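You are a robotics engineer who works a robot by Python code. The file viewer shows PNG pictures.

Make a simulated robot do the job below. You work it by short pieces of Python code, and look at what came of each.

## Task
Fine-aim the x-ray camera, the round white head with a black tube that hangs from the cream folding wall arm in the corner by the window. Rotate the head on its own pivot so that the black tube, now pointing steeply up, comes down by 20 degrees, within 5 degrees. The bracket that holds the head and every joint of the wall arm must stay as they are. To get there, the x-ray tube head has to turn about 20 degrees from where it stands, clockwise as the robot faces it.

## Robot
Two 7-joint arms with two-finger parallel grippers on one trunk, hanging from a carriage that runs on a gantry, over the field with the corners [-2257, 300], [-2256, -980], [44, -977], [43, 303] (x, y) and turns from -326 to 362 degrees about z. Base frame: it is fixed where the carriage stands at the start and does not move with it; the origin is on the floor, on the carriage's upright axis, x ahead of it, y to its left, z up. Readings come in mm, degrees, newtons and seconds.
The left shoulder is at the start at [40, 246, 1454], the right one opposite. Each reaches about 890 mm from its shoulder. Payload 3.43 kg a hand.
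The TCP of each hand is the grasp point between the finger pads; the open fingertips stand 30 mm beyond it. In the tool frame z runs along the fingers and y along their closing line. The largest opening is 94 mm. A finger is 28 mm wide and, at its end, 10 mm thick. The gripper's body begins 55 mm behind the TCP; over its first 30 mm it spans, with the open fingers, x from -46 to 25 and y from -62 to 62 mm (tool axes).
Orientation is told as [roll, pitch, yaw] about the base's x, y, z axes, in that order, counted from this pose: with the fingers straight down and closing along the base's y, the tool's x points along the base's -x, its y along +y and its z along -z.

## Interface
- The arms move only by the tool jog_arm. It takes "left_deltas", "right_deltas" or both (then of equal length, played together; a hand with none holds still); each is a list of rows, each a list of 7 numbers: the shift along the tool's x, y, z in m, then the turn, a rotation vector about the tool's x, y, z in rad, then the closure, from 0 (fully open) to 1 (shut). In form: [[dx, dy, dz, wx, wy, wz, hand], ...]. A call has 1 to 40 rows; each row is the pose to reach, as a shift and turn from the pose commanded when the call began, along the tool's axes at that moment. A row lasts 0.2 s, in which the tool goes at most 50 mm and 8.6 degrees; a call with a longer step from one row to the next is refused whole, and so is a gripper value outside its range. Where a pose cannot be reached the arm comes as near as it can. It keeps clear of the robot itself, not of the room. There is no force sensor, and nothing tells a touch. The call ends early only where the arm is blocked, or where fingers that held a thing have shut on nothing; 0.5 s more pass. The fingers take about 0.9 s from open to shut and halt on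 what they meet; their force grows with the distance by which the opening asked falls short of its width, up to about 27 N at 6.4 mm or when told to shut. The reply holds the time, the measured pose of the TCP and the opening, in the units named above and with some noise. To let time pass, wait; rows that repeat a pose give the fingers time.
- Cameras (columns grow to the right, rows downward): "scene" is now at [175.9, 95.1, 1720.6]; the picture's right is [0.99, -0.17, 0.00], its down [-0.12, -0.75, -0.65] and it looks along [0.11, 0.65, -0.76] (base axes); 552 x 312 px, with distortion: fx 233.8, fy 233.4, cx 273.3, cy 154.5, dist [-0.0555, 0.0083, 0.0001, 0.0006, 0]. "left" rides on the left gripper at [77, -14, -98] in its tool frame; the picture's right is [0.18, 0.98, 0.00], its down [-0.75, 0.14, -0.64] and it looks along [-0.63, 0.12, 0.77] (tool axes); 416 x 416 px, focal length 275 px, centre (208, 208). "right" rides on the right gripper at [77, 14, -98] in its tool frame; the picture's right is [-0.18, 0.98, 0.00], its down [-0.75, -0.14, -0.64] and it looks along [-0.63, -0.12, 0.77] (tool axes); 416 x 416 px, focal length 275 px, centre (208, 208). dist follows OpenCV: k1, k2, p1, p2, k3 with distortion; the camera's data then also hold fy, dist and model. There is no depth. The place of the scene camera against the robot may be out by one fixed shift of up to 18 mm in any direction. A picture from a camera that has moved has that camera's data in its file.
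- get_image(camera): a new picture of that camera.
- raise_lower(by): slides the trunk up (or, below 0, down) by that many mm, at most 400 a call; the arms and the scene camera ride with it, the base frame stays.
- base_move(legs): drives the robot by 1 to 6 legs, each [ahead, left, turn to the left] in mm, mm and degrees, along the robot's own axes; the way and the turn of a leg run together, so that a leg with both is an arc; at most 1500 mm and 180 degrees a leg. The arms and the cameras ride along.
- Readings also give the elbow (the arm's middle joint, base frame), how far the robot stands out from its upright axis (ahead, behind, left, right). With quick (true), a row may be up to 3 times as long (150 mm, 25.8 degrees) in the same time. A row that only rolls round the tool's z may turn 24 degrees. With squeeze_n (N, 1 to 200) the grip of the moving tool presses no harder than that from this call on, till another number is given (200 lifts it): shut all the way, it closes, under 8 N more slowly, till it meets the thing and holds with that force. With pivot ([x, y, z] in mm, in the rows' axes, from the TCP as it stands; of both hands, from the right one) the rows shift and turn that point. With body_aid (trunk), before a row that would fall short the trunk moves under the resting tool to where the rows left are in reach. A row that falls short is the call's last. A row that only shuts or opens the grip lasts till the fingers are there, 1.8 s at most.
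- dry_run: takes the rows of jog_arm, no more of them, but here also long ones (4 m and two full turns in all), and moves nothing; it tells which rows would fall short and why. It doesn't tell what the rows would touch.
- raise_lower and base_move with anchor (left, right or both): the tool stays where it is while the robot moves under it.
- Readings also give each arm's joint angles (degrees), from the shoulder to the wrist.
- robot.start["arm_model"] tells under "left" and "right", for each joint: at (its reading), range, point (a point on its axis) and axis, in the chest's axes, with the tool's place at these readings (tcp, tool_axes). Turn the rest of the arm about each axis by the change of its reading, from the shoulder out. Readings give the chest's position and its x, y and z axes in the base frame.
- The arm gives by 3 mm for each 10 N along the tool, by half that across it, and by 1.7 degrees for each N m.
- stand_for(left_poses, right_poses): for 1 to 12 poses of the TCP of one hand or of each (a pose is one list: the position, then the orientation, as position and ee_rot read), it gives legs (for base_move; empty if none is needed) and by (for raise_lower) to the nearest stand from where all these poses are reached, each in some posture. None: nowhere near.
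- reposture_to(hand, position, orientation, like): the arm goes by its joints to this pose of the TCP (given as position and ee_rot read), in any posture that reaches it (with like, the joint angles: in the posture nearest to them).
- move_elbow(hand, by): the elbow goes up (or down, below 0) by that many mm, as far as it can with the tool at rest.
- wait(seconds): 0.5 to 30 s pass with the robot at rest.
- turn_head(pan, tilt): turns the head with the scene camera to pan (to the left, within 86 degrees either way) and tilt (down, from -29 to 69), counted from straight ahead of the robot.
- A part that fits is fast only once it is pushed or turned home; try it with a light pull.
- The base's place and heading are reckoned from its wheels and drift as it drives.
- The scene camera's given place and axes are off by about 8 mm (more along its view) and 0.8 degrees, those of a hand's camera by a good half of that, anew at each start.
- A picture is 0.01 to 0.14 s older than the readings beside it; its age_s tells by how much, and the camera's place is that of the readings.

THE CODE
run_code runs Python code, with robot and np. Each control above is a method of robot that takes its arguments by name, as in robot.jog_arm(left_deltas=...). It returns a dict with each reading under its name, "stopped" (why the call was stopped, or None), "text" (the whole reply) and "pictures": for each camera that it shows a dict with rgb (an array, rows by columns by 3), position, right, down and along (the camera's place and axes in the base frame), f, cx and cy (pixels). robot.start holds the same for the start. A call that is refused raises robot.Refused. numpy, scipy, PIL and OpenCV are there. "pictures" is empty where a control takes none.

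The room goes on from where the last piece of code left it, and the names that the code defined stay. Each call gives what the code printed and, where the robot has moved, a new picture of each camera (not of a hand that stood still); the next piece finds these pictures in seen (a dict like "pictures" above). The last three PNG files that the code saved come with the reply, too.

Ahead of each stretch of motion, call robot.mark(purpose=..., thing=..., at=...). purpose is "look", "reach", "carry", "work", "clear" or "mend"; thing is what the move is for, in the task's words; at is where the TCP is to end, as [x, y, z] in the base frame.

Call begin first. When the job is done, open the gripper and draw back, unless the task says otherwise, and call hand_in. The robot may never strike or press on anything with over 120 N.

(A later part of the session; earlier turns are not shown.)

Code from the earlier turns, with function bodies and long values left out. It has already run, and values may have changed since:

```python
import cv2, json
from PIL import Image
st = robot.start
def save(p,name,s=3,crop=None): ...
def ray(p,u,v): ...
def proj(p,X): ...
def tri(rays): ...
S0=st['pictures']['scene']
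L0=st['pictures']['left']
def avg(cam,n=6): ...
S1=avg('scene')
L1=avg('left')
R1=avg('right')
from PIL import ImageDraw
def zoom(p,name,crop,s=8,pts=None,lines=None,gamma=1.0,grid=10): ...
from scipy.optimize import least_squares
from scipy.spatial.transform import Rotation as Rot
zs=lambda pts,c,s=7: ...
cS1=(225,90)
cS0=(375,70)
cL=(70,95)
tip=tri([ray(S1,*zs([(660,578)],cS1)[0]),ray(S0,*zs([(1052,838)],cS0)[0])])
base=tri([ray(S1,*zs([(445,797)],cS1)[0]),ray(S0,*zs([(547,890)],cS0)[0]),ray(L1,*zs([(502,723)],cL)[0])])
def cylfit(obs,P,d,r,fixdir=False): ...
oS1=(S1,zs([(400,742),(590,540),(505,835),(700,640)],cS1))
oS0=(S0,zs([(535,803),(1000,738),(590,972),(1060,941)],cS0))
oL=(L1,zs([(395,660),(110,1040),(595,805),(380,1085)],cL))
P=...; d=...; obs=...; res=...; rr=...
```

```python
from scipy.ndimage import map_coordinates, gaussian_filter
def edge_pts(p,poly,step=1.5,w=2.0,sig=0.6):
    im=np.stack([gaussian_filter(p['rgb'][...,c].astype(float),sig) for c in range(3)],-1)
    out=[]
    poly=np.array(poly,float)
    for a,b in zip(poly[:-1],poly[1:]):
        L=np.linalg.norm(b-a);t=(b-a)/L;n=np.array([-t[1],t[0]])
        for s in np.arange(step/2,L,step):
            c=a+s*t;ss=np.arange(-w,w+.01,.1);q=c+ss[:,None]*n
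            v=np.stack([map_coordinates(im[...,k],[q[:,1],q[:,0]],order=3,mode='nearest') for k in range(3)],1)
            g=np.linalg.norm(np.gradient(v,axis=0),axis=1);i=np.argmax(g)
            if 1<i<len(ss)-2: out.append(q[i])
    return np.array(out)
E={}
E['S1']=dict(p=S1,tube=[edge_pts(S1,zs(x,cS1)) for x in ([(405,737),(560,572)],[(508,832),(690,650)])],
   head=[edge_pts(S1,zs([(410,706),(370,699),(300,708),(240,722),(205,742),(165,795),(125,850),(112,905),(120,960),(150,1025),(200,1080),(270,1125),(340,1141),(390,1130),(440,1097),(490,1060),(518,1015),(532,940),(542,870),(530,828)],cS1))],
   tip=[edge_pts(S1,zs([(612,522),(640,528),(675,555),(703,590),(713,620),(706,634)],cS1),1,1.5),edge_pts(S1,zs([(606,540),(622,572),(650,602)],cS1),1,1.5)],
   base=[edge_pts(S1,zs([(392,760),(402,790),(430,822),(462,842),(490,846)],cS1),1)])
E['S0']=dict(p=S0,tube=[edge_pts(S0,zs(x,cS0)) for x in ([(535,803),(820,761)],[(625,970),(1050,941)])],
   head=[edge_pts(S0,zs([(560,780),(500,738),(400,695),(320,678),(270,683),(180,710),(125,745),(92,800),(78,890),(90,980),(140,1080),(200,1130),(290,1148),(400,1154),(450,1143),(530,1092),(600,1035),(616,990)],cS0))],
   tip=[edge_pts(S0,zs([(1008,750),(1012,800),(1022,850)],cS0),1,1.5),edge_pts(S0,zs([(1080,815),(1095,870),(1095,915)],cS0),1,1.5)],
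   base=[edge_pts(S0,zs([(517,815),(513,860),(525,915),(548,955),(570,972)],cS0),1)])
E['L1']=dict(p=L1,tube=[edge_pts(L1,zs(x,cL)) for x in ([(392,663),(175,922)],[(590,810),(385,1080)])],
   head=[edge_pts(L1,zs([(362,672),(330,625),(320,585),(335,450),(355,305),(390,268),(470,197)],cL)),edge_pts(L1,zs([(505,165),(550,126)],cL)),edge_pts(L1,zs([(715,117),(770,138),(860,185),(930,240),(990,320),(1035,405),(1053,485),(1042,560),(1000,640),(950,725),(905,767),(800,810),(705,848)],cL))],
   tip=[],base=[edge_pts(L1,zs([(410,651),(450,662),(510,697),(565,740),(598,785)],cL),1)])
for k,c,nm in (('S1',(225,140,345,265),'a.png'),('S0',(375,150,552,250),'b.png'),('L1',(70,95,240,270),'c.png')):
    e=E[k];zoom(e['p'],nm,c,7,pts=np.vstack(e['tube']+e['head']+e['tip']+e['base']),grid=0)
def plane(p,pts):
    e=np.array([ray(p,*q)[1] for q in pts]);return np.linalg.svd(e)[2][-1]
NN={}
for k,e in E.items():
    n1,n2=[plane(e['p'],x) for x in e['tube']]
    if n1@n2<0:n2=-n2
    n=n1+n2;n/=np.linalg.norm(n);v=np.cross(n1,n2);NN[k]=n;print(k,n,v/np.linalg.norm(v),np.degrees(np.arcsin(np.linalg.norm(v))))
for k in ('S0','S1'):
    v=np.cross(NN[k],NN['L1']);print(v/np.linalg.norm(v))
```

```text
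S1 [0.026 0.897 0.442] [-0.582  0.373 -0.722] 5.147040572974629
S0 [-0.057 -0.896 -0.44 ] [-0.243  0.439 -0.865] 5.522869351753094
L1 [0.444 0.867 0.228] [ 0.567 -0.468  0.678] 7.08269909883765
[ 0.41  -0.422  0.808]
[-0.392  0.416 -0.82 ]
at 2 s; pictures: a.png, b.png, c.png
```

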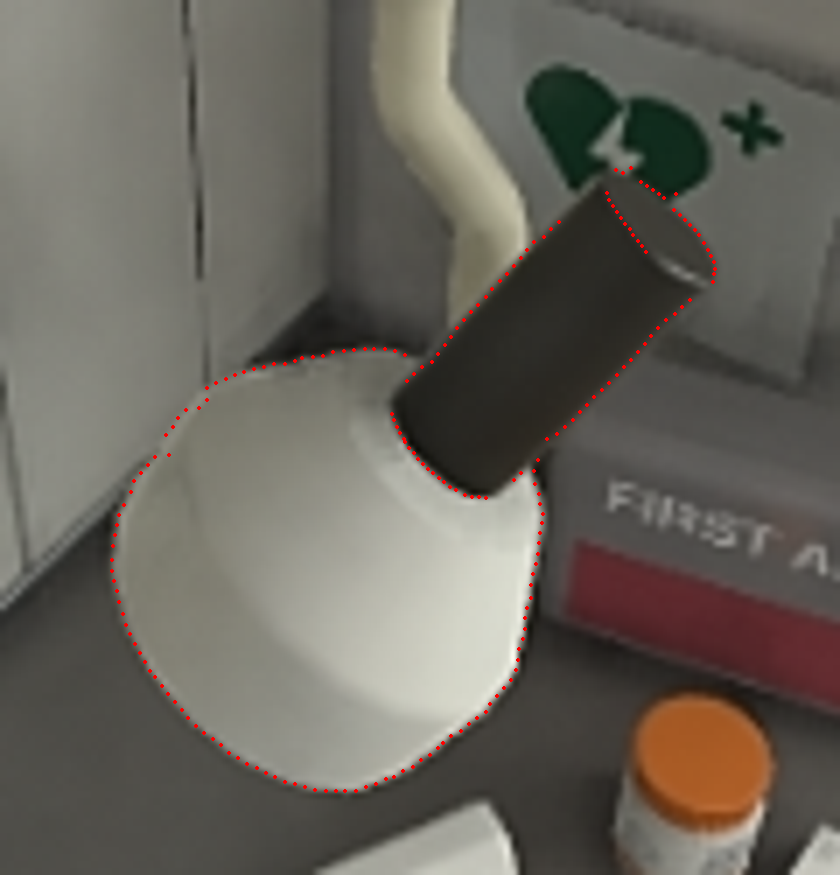

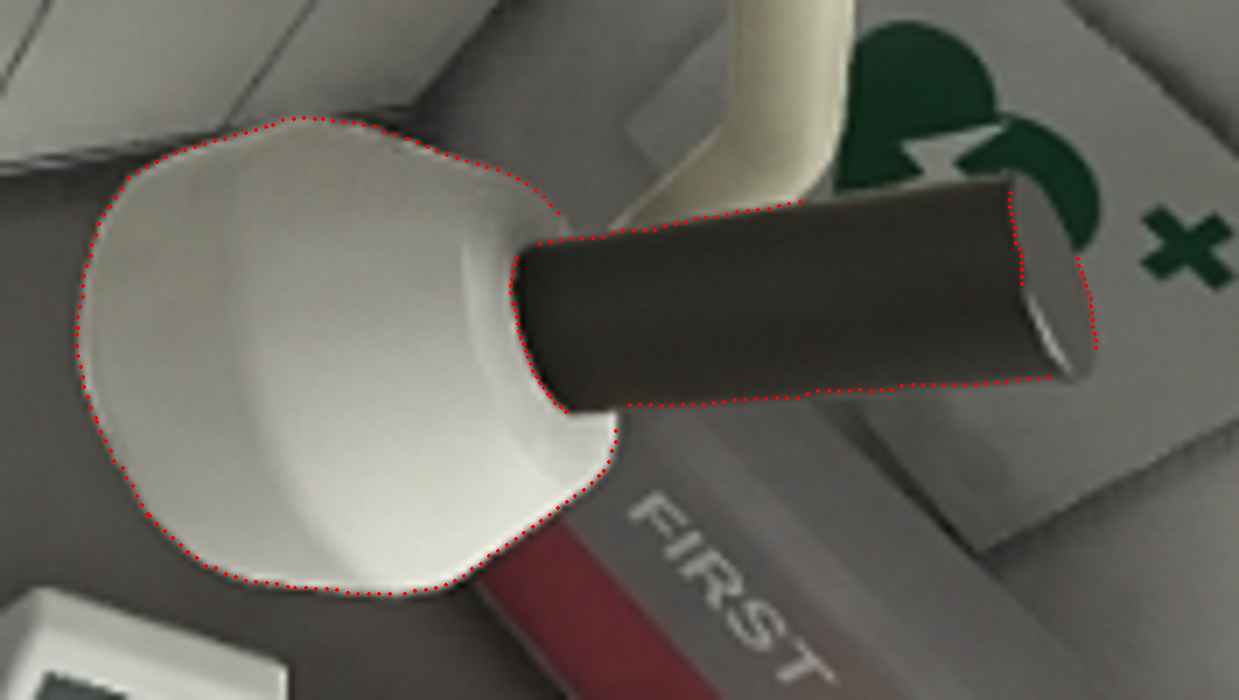

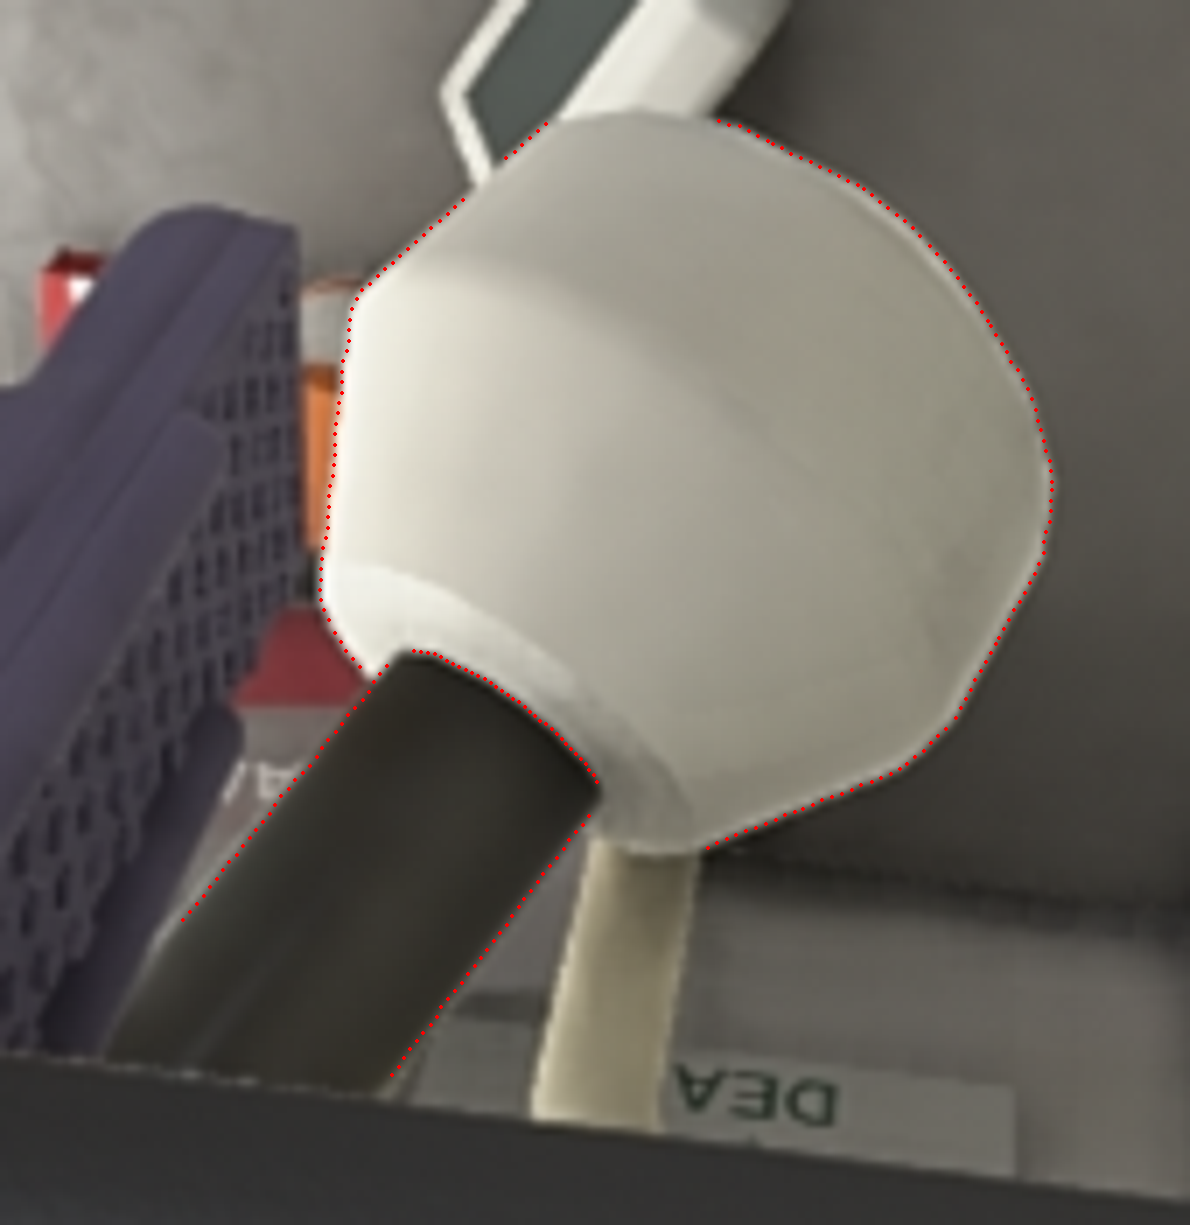

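```python
unit=lambda v:np.array(v,float)/np.linalg.norm(v)
def rays_of(p,pts):
    return np.array([ray(p,*q)[1] for q in pts])
def prep(e):
    e['R']={k:(rays_of(e['p'],np.vstack(e[k])) if len(e.get(k,[])) else np.zeros((0,3))) for k in ('tube','head','tip','base')}
for e in E.values():prep(e)
def dvec(el,az):
    el,az=np.radians([el,az]);return np.array([np.cos(el)*np.cos(az),np.cos(el)*np.sin(az),np.sin(el)])
TH=np.linspace(0,2*np.pi,720,endpoint=False)
def hull_res(o,D,B,d,prof):
    # signed distance ray - convex body of revolution
    u=np.cross(D,d);u/=np.linalg.norm(u,axis=1)[:,None];w=np.cross(D,u)
    c,s=np.cos(TH),np.sin(TH)
    nd=(w@d)[:,None]*s;nr=np.sqrt(1-nd**2)
    no=(u@(o-B))[:,None]*c+(w@(o-B))[:,None]*s
    h=np.max([a*nd+r*nr for a,r in prof],0)
    return np.max(no-h,1)
def circ_res(o,D,C,d,r):
    if len(D)==0:return np.zeros(0)
    return hull_res(o,D,C,d,[(0,r)])
def tube_res(o,D,B,d,r):
    if len(D)==0:return np.zeros(0)
    n=np.cross(D,d);n/=np.linalg.norm(n,axis=1)[:,None];return np.abs(n@(B-o))-r
def f(x):
    B=x[:3];d=dvec(*x[3:5]);r,L=x[5:7];prof=x[7:15].reshape(4,2);out=[]
    for k,e in E.items():
        o=e['p']['position']+(x[15:18] if k=='S1' else x[18:21] if k=='S0' else 0)
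        R=e['R'];out+=[tube_res(o,R['tube'],B,d,r),hull_res(o,R['head'],B,d,prof),circ_res(o,R['tip'],B+L*d,d,r),circ_res(o,R['base'],B,d,r)]
    out+=[x[15:21]/4]
    return np.concatenate(out)
x0=np.r_[698,326,1191,54.6,-46,30,150,-10,58,-65,95,-120,90,-160,60,np.zeros(6)]
s=least_squares(f,x0,loss='soft_l1',diff_step=None);print(s.x,np.std(s.fun));xfit=s.x
B=s.x[:3];d=dvec(*s.x[3:5]);print(d,'tip',B+s.x[6]*d,'centre',B-80*d)
AM=st['arm_model']
def fk(q,side='left',chest=np.array([0,0,1454.3])):
    m=AM[side];R=np.eye(3);t=np.zeros(3);pts=[]
    for i in range(7):
        p=np.array(m['point'][i]);pts.append(R@p+t+chest)
        Ri=Rot.from_rotvec(unit(m['axis'][i])*np.radians(q[i]-m['at'][i])).as_matrix()
        t=R@(p-Ri@p)+t;R=R@Ri
    return R@np.array(m['tcp'])+t+chest,R@np.array(m['tool_axes']).T,np.array(pts)
RD=np.diag([-1.,1,-1])
toR=lambda e:Rot.from_euler('xyz',e,degrees=True).as_matrix()@RD
toE=lambda R:Rot.from_matrix(R@RD).as_euler('xyz',degrees=True)
print(fk(st['left_joint angles']))
```

```text
[ 705.802  324.423 1184.785   53.323  -45.763   31.636  143.459   -5.61
   59.787  -69.252   98.256 -135.464   93.514 -154.187   74.599    2.148
    1.618  -13.199    5.162    3.682   -8.479] 0.7164966757673248
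[ 0.417 -0.428  0.802] tip [ 765.581  263.03  1299.841] centre [ 672.467  358.659 1120.624]
(array([ 450.368,  404.399, 1487.347]), array([[-1.   ,  0.001,  0.   ],
       [ 0.001,  1.   , -0.   ],
       [-0.   , -0.   , -1.   ]]), array([[  40.   ,  173.2  , 1454.3  ],
       [  40.   ,  246.2  , 1454.3  ],
       [  63.803,  302.459, 1535.558],
       [ 148.81 ,  423.893, 1723.269],
       [ 423.396,  348.343, 1724.591],
       [ 450.325,  404.492, 1677.347],
       [ 450.338,  404.465, 1622.347]]))
at 2 s; pictures: none, as the robot has not moved
```

```python
def line3(pa,A,pb,Bp):
    n1=plane(pa,A);n2=plane(pb,Bp);v=unit(np.cross(n1,n2))
    return [np.linalg.solve(np.array([n1,n2,[1,0,0]]),[n1@pa['position'],n2@pb['position'],x]) for x in (0,300,600)],v
def plane(p,pts):
    e=np.array([ray(p,*q)[1] for q in pts]);return np.linalg.svd(e)[2][-1]
print('beam top front edge',line3(S0,[(600/3,342/3),(1200/3,284/3)],L1,[(1240/3,180/3),(990/3,570/3)]))
print('beam low front edge',line3(S0,[(600/3,401/3),(1190/3,338/3)],L1,[(1172/3,0),(940/3,485/3)]))
print('counter/wall',line3(S0,[(660/3,586/3),(1170/3,515/3)],L1,[(975/3,0),(730/3,680/3)]))
LO,HI=np.array(AM['left']['range']).T
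def ik(P,R,q0,side='left',wq=0.02,qref=None):
    qref=q0 if qref is None else qref
    def f(q):
        p,Rq,_=fk(q,side);return np.r_[p-P,300*Rot.from_matrix(Rq@R.T).as_rotvec(),wq*(q-qref)]
    s=least_squares(f,np.clip(q0,LO+.5,HI-.5),bounds=(LO,HI));return s.x,np.linalg.norm(s.fun[:6])
def frame(d,a):
    a=unit(a-(a@d)*d);return np.stack([d,np.cross(a,d),a],1)
G=B+95*d
a0=unit(np.cross([0,0,1],d));print(G,a0)
rng=np.random.default_rng(0)
for a in (a0,unit([1,.45,0]),np.array([1.,0,0])):
    Rg=frame(d,a);print('approach',Rg[:,2],toE(Rg))
    for back in (120,0):
        sols=[]
        for i in range(12):
            q,e=ik(G-back*Rg[:,2],Rg,rng.uniform(LO,HI))
            if e<1: sols.append((q,fk(q)[2][3]))
        sols.sort(key=lambda s:-s[1][2])
        for q,el in sols[::2]:print(back,q.round(0),el.round(0))
```

```text
beam top front edge ([array([   0.   ,  564.439, 1356.953]), array([ 300.   ,  538.249, 1375.67 ]), array([ 600.   ,  512.06 , 1394.386])], array([-0.994,  0.087, -0.062]))
beam low front edge ([array([   0.   ,  513.338, 1339.245]), array([ 300.   ,  523.93 , 1327.733]), array([ 600.   ,  534.523, 1316.221])], array([-0.999, -0.035,  0.038]))
counter/wall ([array([  0.   , 626.298, 882.123]), array([300.   , 634.401, 866.764]), array([600.   , 642.505, 851.404])], array([-0.998, -0.027,  0.051]))
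[ 745.388  283.768 1260.976] [ 0.716  0.698 -0.   ]
approach [ 0.716  0.698 -0.   ] [-90.     53.323 134.237]
120 [  79.   25. -103.   87.  -10. -108.  -97.] [ 353.  361. 1388.]
120 [  75.   24.  -93.   85.  -30. -109.  -84.] [ 350.  357. 1369.]
120 [  67.   20.  -76.   79.  -64. -115.  -62.] [ 345.  332. 1331.]
0 [  82.   26. -107.   70.   -3.  -90. -102.] [ 354.  367. 1401.]
0 [ 41. -23.  11.  64.  46.   9. 117.] [ 268.  119. 1236.]
0 [ 40. -19.   4.  63.  51.   5. 122.] [ 272.  136. 1231.]
approach [ 0.845  0.509 -0.167] [-73.72   53.323 134.237]
120 [ 114.   -1. -146.   95.  -84.  -44.   13.] [ 359.  224. 1571.]
120 [ 35.   9. -45.  95.  84. -44. 125.] [ 251.  277. 1189.]
120 [ 21. -21. -11. 100.  55. -20. 106.] [ 179.  118. 1172.]
0 [ 104.   16. -136.   74.  -56.  -57.  -32.] [ 368.  317. 1512.]
0 [ 43.  14. -43.  74.  57. -47. 155.] [ 283.  310. 1225.]
0 [ 40.  10. -35.  74.  56. -41. 149.] [ 276.  287. 1213.]
approach [ 0.909  0.196 -0.368] [-52.013  53.323 134.237]
120 [ 106.   48. -113.  112.  -48.  -59.  -61.] [ 281.  480. 1509.]
120 [ 28.  28. -29. 114.  29. -71. 167.] [ 207.  392. 1196.]
120 [ 25. -23.   3. 113.  45. -53.  96.] [ 198.  116. 1183.]
120 [ 26.  20. -26. 113.  38. -69. 151.] [ 206.  352. 1177.]
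0 [ 115.   25. -147.   87.  -23.  -41.  -52.] [ 335.  375. 1564.]
0 [  49.   38.  -48.   88.   -4.  -57. -146.] [ 266.  435. 1284.]
0 [ 37. -23.  21.  87.  24. -42. 107.] [ 255.  124. 1221.]
0 [ 37. -23.  21.  87.  24. -42. 107.] [ 255.  124. 1221.]
at 2 s; pictures: none, as the robot has not moved
```

```python
def fkb(q,side,b):
    p,R,pts=fk(q,side,np.zeros(3));Rz=Rot.from_euler('z',b[2],degrees=True).as_matrix();c=np.array([b[0],b[1],b[3]])
    return Rz@p+c,Rz@R,pts@Rz.T+c
def ikb(P,R,q0,side,b,wq=0.02,qref=None):
    qref=q0 if qref is None else qref
    def f(q):
        p,Rq,_=fkb(q,side,b);return np.r_[p-P,300*Rot.from_matrix(Rq@R.T).as_rotvec(),wq*(q-qref)]
    s=least_squares(f,np.clip(q0,LO+.5,HI-.5),bounds=(LO,HI));return s.x,np.linalg.norm(s.fun[:6])
G=B+105*d;t0=np.cross(a0,d)
for b in ([0,0,0,1454],[40,0,0,1454],[40,0,0,1400],[40,-10,8,1454],[40,-20,12,1454]):
  for phi in (0,20,38):
    Rg=frame(d,np.cos(np.radians(phi))*a0+np.sin(np.radians(phi))*t0)
    best=sorted([ikb(G,Rg,np.array([90,0,-90,50,0,0,0.])+rng.normal(0,30,7),'right',b) for i in range(5)],key=lambda s:s[1])[0]
    print(b,phi,best[0].round(0),round(best[1],1),fkb(best[0],'right',b)[2][3].round(0))
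Rg=frame(d,a0)
poses=[list(G-k*a0)+list(toE(Rg)) for k in (120,0)]
print(robot.stand_for(right_poses=poses)['text'])
print(robot.stand_for(left_poses=poses)['text'])
```

```text
[0, 0, 0, 1454] 0 [ 68. -23. -77.  21.   9.   5. -80.] 20.2 [ 321.  -86. 1350.]
[0, 0, 0, 1454] 20 [ 75. -23. -91.  28.   1. -23. -61.] 20.5 [ 330.  -85. 1377.]
[0, 0, 0, 1454] 38 [ 75. -23. -82.  34.  -7. -43. -66.] 45.9 [ 331.  -85. 1382.]
[40, 0, 0, 1454] 0 [ 69. -18. -91.  32.  15.  -4. -68.] 0.0 [ 371. -109. 1343.]
[40, 0, 0, 1454] 20 [ 73. -21. -89.  36.   4. -30. -65.] 0.0 [ 372.  -95. 1365.]
[40, 0, 0, 1454] 38 [ 74. -23. -83.  39.  -7. -49. -65.] 24.8 [ 370.  -85. 1377.]
[40, 0, 0, 1400] 0 [  81.  -15. -106.   41.   14.  -14.  -48.] 0.0 [ 395. -130. 1344.]
[40, 0, 0, 1400] 20 [  94.  -23. -118.   41.  -13.  -29.  -18.] 0.0 [ 381.  -88. 1408.]
[40, 0, 0, 1400] 38 [ 78. -23. -78.  40. -12. -51. -65.] 21.4 [ 375.  -86. 1346.]
[40, -10, 8, 1454] 0 [  89.  -11. -137.   47.   21.  -28.  -20.] 0.0 [ 426. -115. 1426.]
[40, -10, 8, 1454] 20 [  92.  -14. -123.   49.  -11.  -36.  -15.] 0.0 [ 418.  -95. 1450.]
[40, -10, 8, 1454] 38 [ 84. -23. -98.  31. -26. -45. -33.] 0.0 [ 387.  -49. 1419.]
[40, -20, 12, 1454] 0 [  82.   -2. -116.   51.   22.  -25.  -43.] 0.0 [ 447. -146. 1392.]
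[40, -20, 12, 1454] 20 [ 75.  -4. -91.  54.   4. -42. -61.] 0.0 [ 436. -133. 1365.]
[40, -20, 12, 1454] 38 [  91.  -23. -115.   32.  -38.  -36.   -9.] 0.0 [ 392.  -35. 1444.]
legs: [[43.0, 74.6, 0.0], [0.0, 0.0, 15.0]]
by: -100.0
legs: [[43.1, -75.4, 0.0]]
by: 0.0
at 2 s; pictures: scene
```

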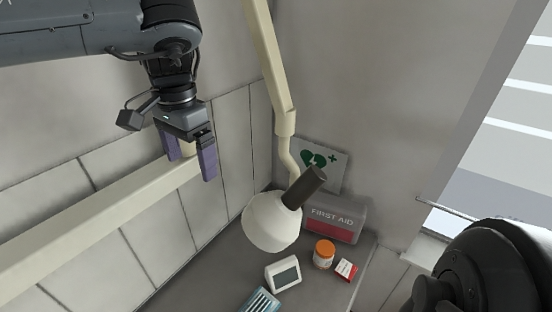

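```python
bb=[40,-20,12,1454.3]
print('left hold',ikb(np.array(st['left_position']),RD,np.array(st['left_joint angles']),'left',bb))
q0=np.array(st['right_joint angles']);P0,Ra,_=fkb(q0,'right',bb)
phi=15
Rg=frame(d,np.cos(np.radians(phi))*a0+np.sin(np.radians(phi))*t0);P1=G-150*Rg[:,2]+25*d
rv=Rot.from_matrix(Rg@Ra.T).as_rotvec();print(np.degrees(np.linalg.norm(rv)),unit(rv))
def camR(P,R):
    return dict(position=P+R@[77,14,-98],right=R@unit([-.18,.98,0]),down=R@unit([-.75,-.14,-.64]),along=R@unit([-.63,-.12,.77]),f=274.9,cx=208,cy=208)
mask=np.zeros((416,416),np.uint8)
cv2.fillPoly(mask,[np.array([(0,275),(45,200),(68,185),(85,157),(103,155),(123,195),(98,287),(335,262),(303,170),(303,118),(325,116),(348,144),(368,146),(416,195),(416,416),(0,416)])],1)
def ring(C,d,r,n=40):
    u=unit(np.cross(d,[1,.1,0]));v=np.cross(d,u);t=np.linspace(0,2*np.pi,n);return C+r*(np.outer(np.cos(t),u)+np.outer(np.sin(t),v))
def sim(c):
    im=np.full((416,416,3),128,np.uint8);z=np.array([0,0,1.])
    def hull(X,col):
        if ((X-c['position'])@c['along']).min()>10: cv2.fillConvexPoly(im,cv2.convexHull(proj(c,X).astype(np.int32)),col)
    hull(np.vstack([ring(np.array([805,362,h]),z,17) for h in (1100,1290)]),(220,210,150))
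    hull(np.vstack([ring(np.array([h,362,1105]),np.array([1.,0,0]),17) for h in (700,805)]),(220,180,100))
    hull(np.vstack([ring(B+a*d,d,r) for a,r in xfit[7:15].reshape(4,2)]),(240,240,240))
    hull(np.vstack([ring(B+a*d,d,31) for a in (0,143)]),(20,20,20))
    im[mask>0]=(im[mask>0]*.3+np.array([60,30,120])*.7).astype(np.uint8);return im
for nm,w in (('a.png',rv),('b.png',rv-2*np.pi*unit(rv))):
    q=q0.copy();ims=[]
    for s_ in np.linspace(0,1,21)[1:]:
        P=P0+(P1-P0)*s_;R=Rot.from_rotvec(w*s_).as_matrix()@Ra
        q,e=ikb(P,R,q,'right',bb)
        if round(s_*20)%2==0:
            print(nm,round(s_,2),q.round(0),round(e,1),fkb(q,'right',bb)[2][3].round(0))
            if s_>.45:ims.append(sim(camR(P,R)))
    Image.fromarray(np.vstack([np.hstack(ims[:3]),np.hstack(ims[3:])])).save(nm)
```

```text
left hold (array([-25.743, 147.   ,  37.804,  89.594, -84.   ,  48.907, 113.231]), np.float64(12.182708283429701))
168.1091824046345 [-0.501 -0.42   0.757]
a.png 0.1 [ 167.   -2. -123.  110.  -41.   59. -172.] 0.0 [ 215. -194. 1779.]
a.png 0.2 [ 170.  -16. -131.  107.  -28.   54. -172.] 43.8 [ 180. -124. 1765.]
a.png 0.3 [ 170.  -23. -130.  110.  -29.   43. -172.] 100.5 [ 169.  -86. 1749.]
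a.png 0.4 [ 170.  -23. -117.  125.  -48.   20. -172.] 154.0 [ 162.  -84. 1748.]
a.png 0.5 [ 147.  -23. -112.  135.  -84.   -8. -172.] 196.1 [ 265.  -61. 1701.]
a.png 0.6 [ 148.  -23. -121.  142.  -84.  -25. -172.] 227.5 [ 267.  -63. 1701.]
a.png 0.7 [ 146.  -23. -134.  144.  -84.  -46. -172.] 266.8 [ 283.  -64. 1693.]
a.png 0.8 [ 143.  -23. -147.  141.  -84.  -66. -172.] 310.1 [ 301.  -65. 1681.]
a.png 0.9 [ 146.  -23. -147.  142.  -84.  -72. -172.] 363.5 [ 288.  -67. 1692.]
a.png 1.0 [ 149.  -23. -147.  141.  -84.  -78. -172.] 425.1 [ 276.  -70. 1702.]
b.png 0.1 [ 136.   20.  -97.  110.  -66.   47. -153.] 0.0 [ 374. -289. 1689.]
b.png 0.2 [ 127.   27.  -95.  111.  -59.   40. -139.] 0.0 [ 406. -321. 1642.]
b.png 0.3 [ 118.   33.  -92.  112.  -52.   31. -126.] 0.0 [ 425. -351. 1593.]
b.png 0.4 [ 109.   38.  -90.  114.  -43.   20. -115.] 0.0 [ 434. -374. 1547.]
b.png 0.5 [ 100.   41.  -89.  116.  -35.    8. -105.] 0.0 [ 438. -388. 1505.]
b.png 0.6 [ 92.  41. -88. 116. -25.  -5. -97.] 0.0 [ 441. -391. 1466.]
b.png 0.7 [ 85.  39. -88. 116. -16. -20. -90.] 0.0 [ 445. -380. 1429.]
b.png 0.8 [ 78.  35. -87. 113.  -6. -34. -85.] 0.0 [ 449. -356. 1392.]
b.png 0.9 [ 72.  28. -87. 108.   6. -47. -82.] 0.0 [ 450. -318. 1360.]
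b.png 1.0 [ 69.  19. -88.  99.  18. -58. -78.] 0.0 [ 450. -269. 1338.]
at 2 s; pictures: a.png, b.png
```

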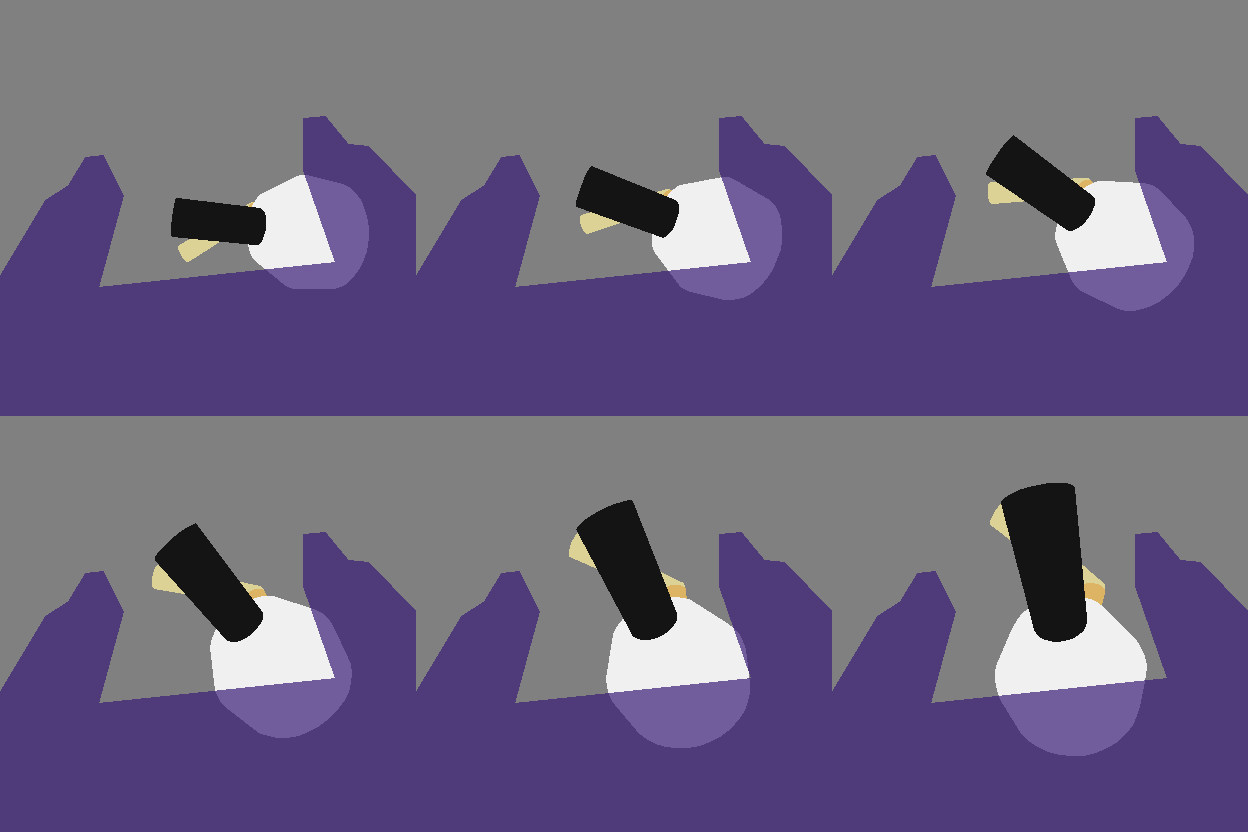

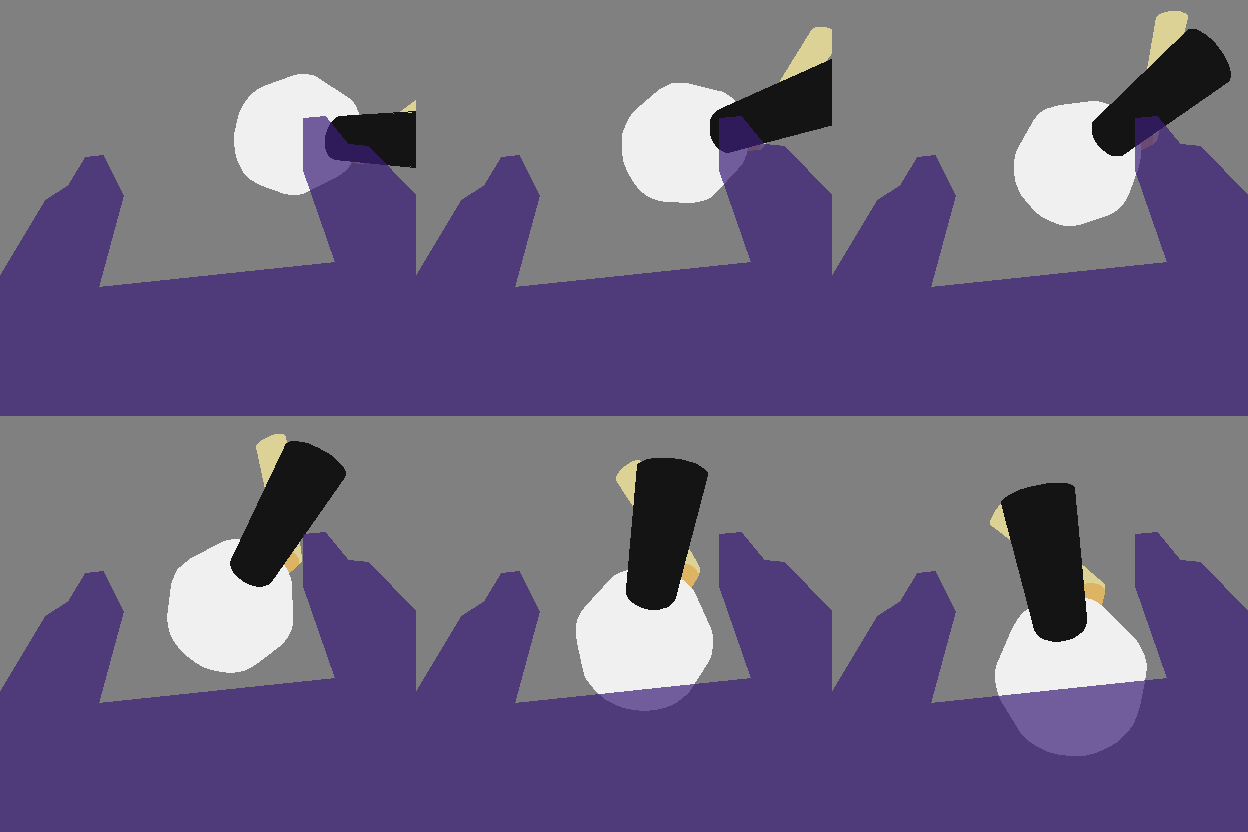

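```python
robot.mark(purpose='reach',thing='black tube of the x-ray camera',at=[float(v) for v in G])
r=robot.base_move(legs=[[40,-11,8]]);print(r['text'])
S2=avg('scene');L2=avg('left');R2=avg('right')
cur=r
```

```text
time_s: 2.7
left_position: [429.9, 455.5, 1486.6]
left_ee_rot: [0.1, 0.1, 8.0]
left_opening: 93.9
left_joint angles: [-16.3, 146.4, 22.0, 91.6, -82.0, 52.9, 115.5]
left_elbow: [126.3, 433.2, 1721.2]
right_position: [355.9, 39.7, 1461.1]
right_ee_rot: [0.0, 0.1, 7.9]
right_opening: 94.1
right_joint angles: [146.1, 13.0, -98.6, 111.3, -71.1, 52.2, -166.8]
right_elbow: [308.5, -267.1, 1728.7]
trunk travel left (down, up): [-607.0, 174.0]
robot x, y, heading: [39.1, -5.5, 8.0]
stands out: [502.0, 94.0, 504.0, 355.0]
chest position: [40.5, -8.6, 1454.2]
chest axes: [[0.9904, 0.1384, 0.0001], [-0.1384, 0.9904, 0.0], [-0.0001, 0.0, 1.0]]
head pan, tilt: [35.1, 35.0]
at 3 s; pictures: scene, right, left
```

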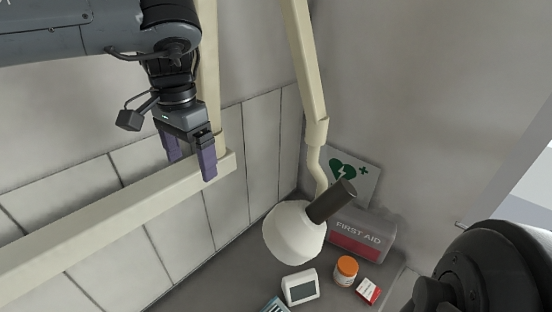

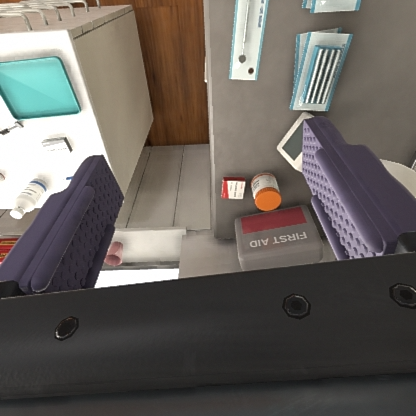

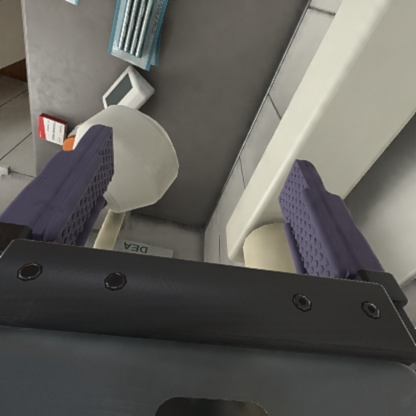

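```python
bb=[40.5,-8.6,7.95,1454.2]
P0=np.array(cur['right_position']);Ra=toR(cur['right_ee_rot'])
ims=[]
for phi,back,up,side in ((0,170,10,0),(0,170,10,40),(-15,170,10,0),(-15,190,10,30),(-25,190,0,20),(-10,200,0,50)):
    Rg=frame(d,np.cos(np.radians(phi))*a0+np.sin(np.radians(phi))*t0);P1=G-back*Rg[:,2]+up*d+side*Rg[:,1]
    c=camR(P1,Rg);ims.append(sim(c))
    q,e=ikb(P1,Rg,np.array([69,19,-88,99,18,-58,-78.]),'right',bb)
    print(phi,P1.round(0),c['position'].round(0),q.round(0),round(e,1))
Image.fromarray(np.vstack([np.hstack(ims[:3]),np.hstack(ims[3:])])).save('a.png')
zoom(S2,'b.png',(250,100,370,275),7,gamma=0.8)
zoom(L2,'c.png',(50,95,220,270),7,gamma=0.8)
```

```text
0 [ 632.  157. 1277.] [ 602.   47. 1330.] [ 66.  25. -95.  98.  28. -32. -81.] 0.0
0 [ 654.  134. 1253.] [ 624.   24. 1307.] [ 65.  27. -95.  95.  28. -27. -80.] 0.0
-15 [ 661.  135. 1251.] [ 649.   17. 1289.] [ 64.  27. -96.  86.  32.  -4. -77.] 0.0
-15 [ 672.  108. 1230.] [ 660.  -11. 1269.] [ 62.  29. -97.  84.  33.   0. -76.] 0.0
-25 [ 687.  109. 1210.] [ 690.  -13. 1240.] [ 59.  23. -95.  68.  37.  19. -72.] 0.0
-10 [ 662.  100. 1219.] [ 644.  -16. 1262.] [ 62.  30. -98.  88.  33.  -7. -78.] 0.0
at 3 s; pictures: a.png, b.png, c.png
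```

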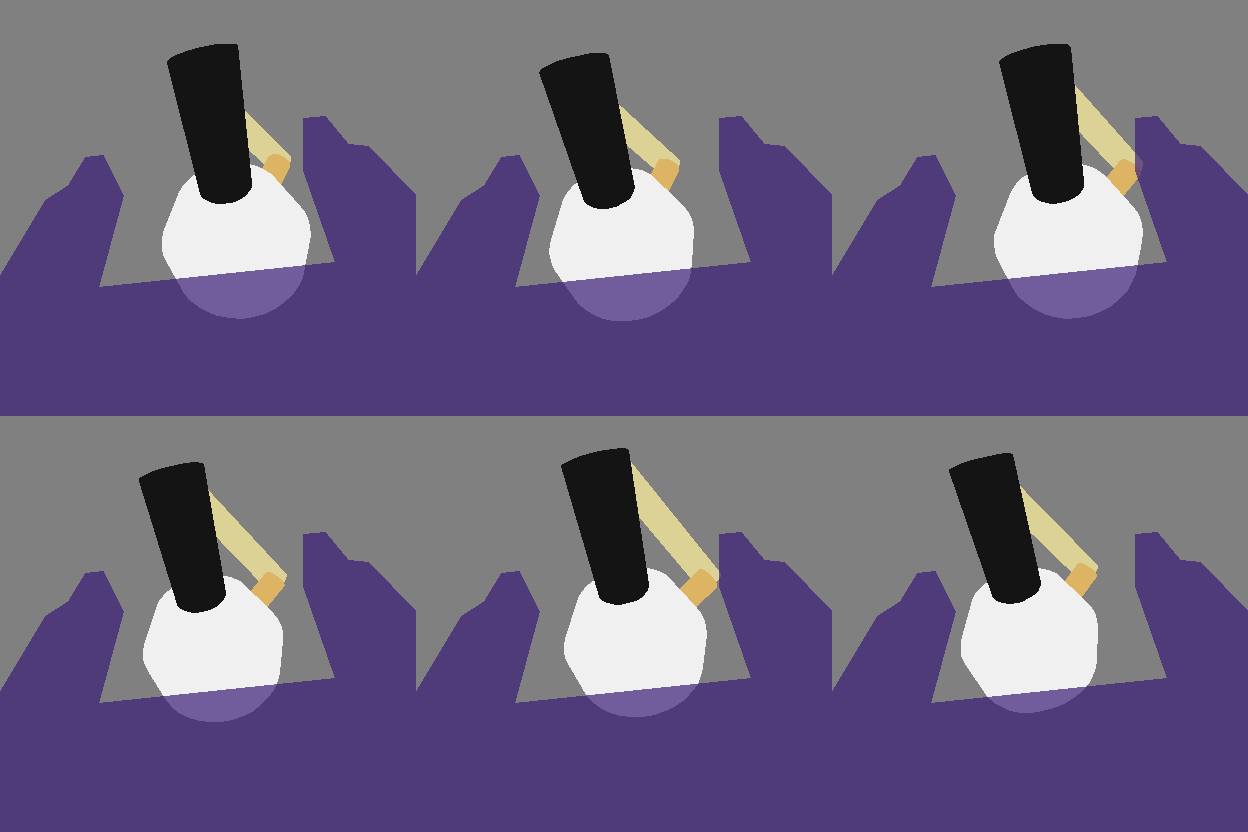

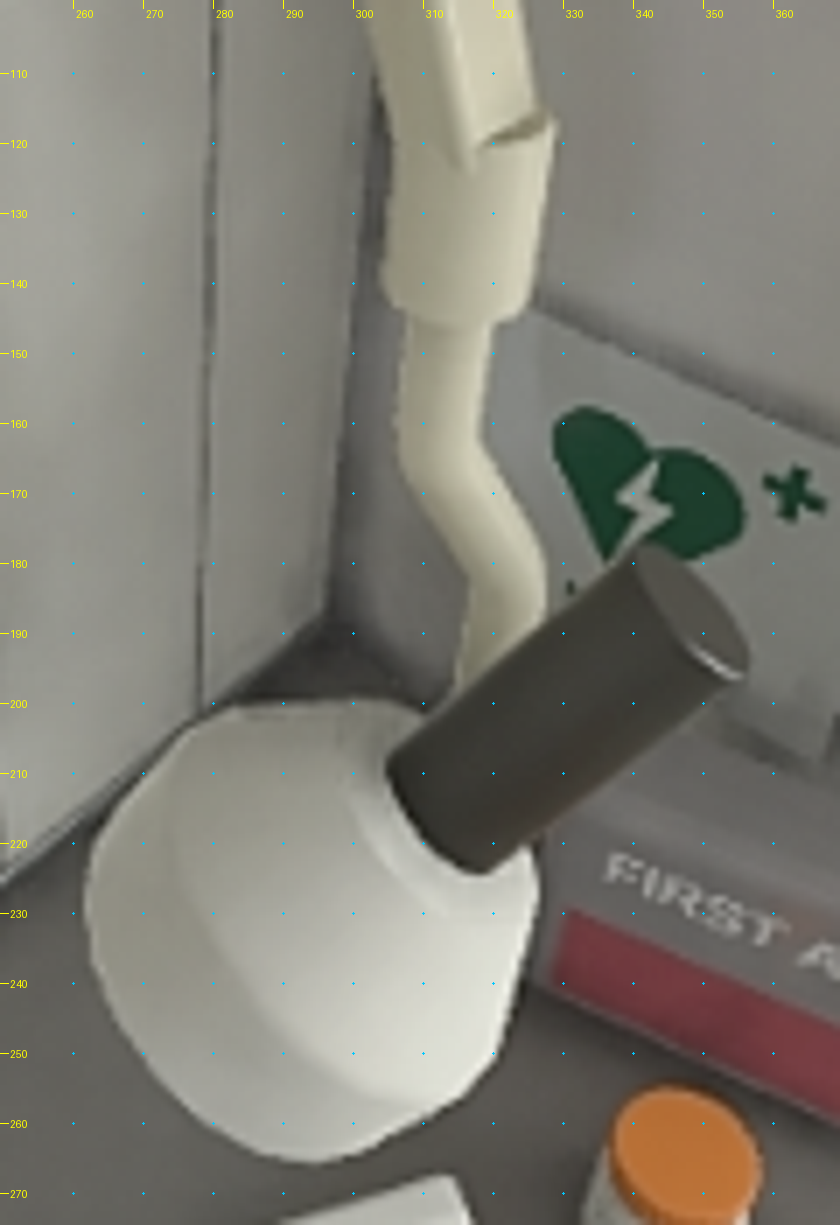

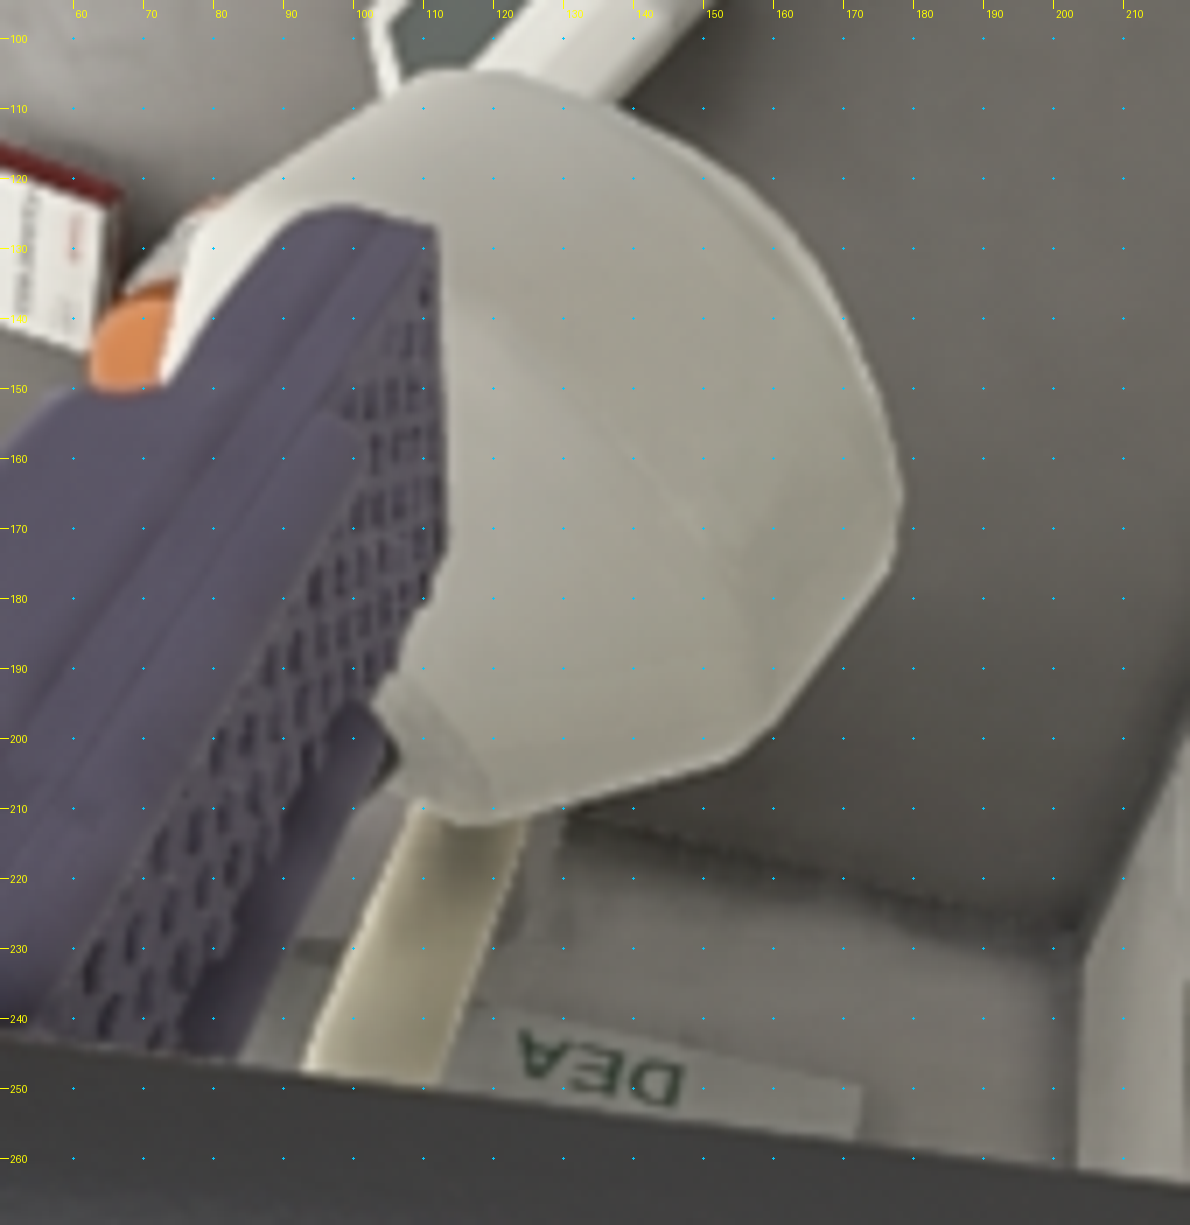

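```python
def rows_for(poses,Pc,Rc,grip):
    out=[]
    for i,(P,R) in enumerate(poses):
        g=grip[i] if hasattr(grip,'__len__') else grip
        out.append([float(v) for v in np.r_[Rc.T@(P-Pc)/1000,Rot.from_matrix(Rc.T@R).as_rotvec(),g]])
    return out
def ease(n,k=3):
    v=np.array([min(1,(i+1)/(k+1),(n-i)/(k+1)) for i in range(n)]);return np.cumsum(v)/v.sum()
phi,back,up,side=-15,180,10,20
R1_=frame(d,np.cos(np.radians(phi))*a0+np.sin(np.radians(phi))*t0);P1=G-back*R1_[:,2]+up*d+side*R1_[:,1]
rv=Rot.from_matrix(R1_@Ra.T).as_rotvec()
if rv[2]>0: rv=rv-2*np.pi*unit(rv)
print(np.degrees(np.linalg.norm(rv)),unit(rv))
ss=ease(26,2)
rows1=[[float(v) for v in np.r_[Ra.T@(P1-P0)*s_/1000,Ra.T@rv*s_,0]] for s_ in ss]
print(robot.dry_run(right_deltas=rows1)['text'])
robot.mark(purpose='look',thing='free space for the right elbow',at=[float(v) for v in P0])
robot.turn_head(pan=-60,tilt=30)
Sx=robot.get_image(camera='scene')['pictures']['scene']
zoom(Sx,'a.png',(0,0,552,312),3,grid=0,lines=[proj(Sx,np.array([[400,-330,1640],[435,-400,1500],[440,-380,1400],[430,-310,1300.]]))])
```

```text
171.67945649111374 [ 0.489  0.583 -0.648]
every row is in reach
at 5 s; pictures: scene, a.png
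```

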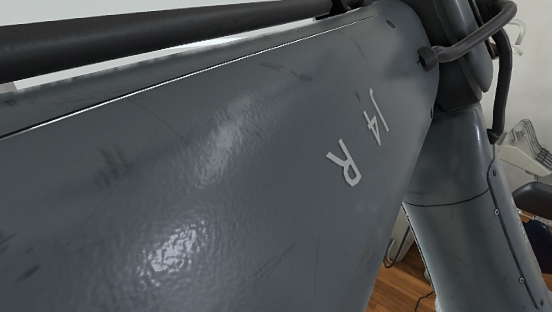

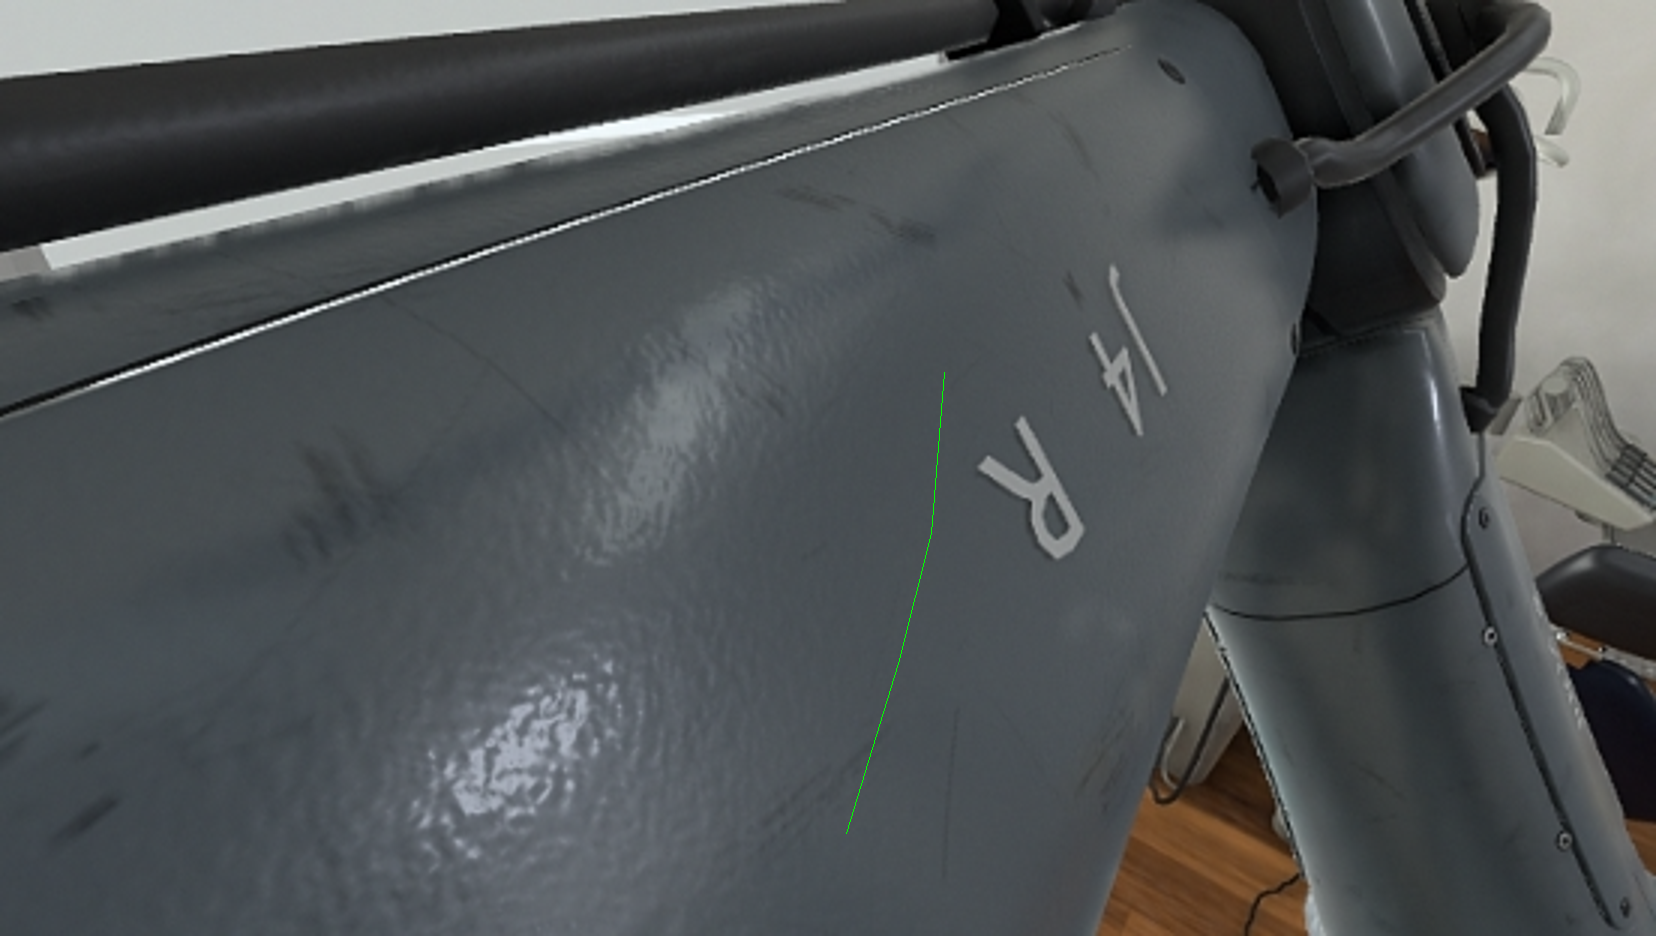

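```python
robot.mark(purpose='reach',thing='black tube of the x-ray camera',at=[float(v) for v in P1])
robot.turn_head(pan=25,tilt=38)
cur=robot.jog_arm(right_deltas=rows1);print(cur['text'],cur['stopped']);print(P1,toE(R1_))
Pc,Rc=P1.copy(),R1_.copy()
S3=avg('scene');L3=avg('left');R3=avg('right')
zoom(R3,'a.png',(0,0,416,416),3,gamma=0.8,grid=20)
zoom(S3,'b.png',(200,60,400,290),5,gamma=0.8)
```

```text
time_s: 12.4
left_position: [429.9, 455.5, 1486.5]
left_ee_rot: [0.1, 0.1, 8.0]
left_opening: 93.9
left_joint angles: [-16.3, 146.5, 22.0, 91.6, -82.0, 52.9, 115.5]
left_elbow: [128.7, 433.2, 1721.1]
right_position: [670.7, 120.5, 1237.8]
right_ee_rot: [-105.5, 53.5, 133.9]
right_opening: 94.1
right_joint angles: [46.1, 25.7, -69.2, 85.0, 13.9, 4.5, -92.5]
right_elbow: [361.8, -336.2, 1241.3]
right joints allow a turn about the tool's z of: [260.0, -120.0]
trunk travel left (down, up): [-607.0, 174.0]
robot x, y, heading: [39.2, -5.5, 8.0]
stands out: [705.0, 94.0, 503.0, 447.0]
chest position: [40.5, -8.7, 1454.1]
chest axes: [[0.9903, 0.1386, 0.0], [-0.1386, 0.9903, -0.0001], [0.0, 0.0001, 1.0]]
head pan, tilt: [25.0, 37.9] None
[ 669.736  119.657 1237.65 ] [-105.      53.323  134.237]
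at 12 s; pictures: scene, right, a.png, b.png
```

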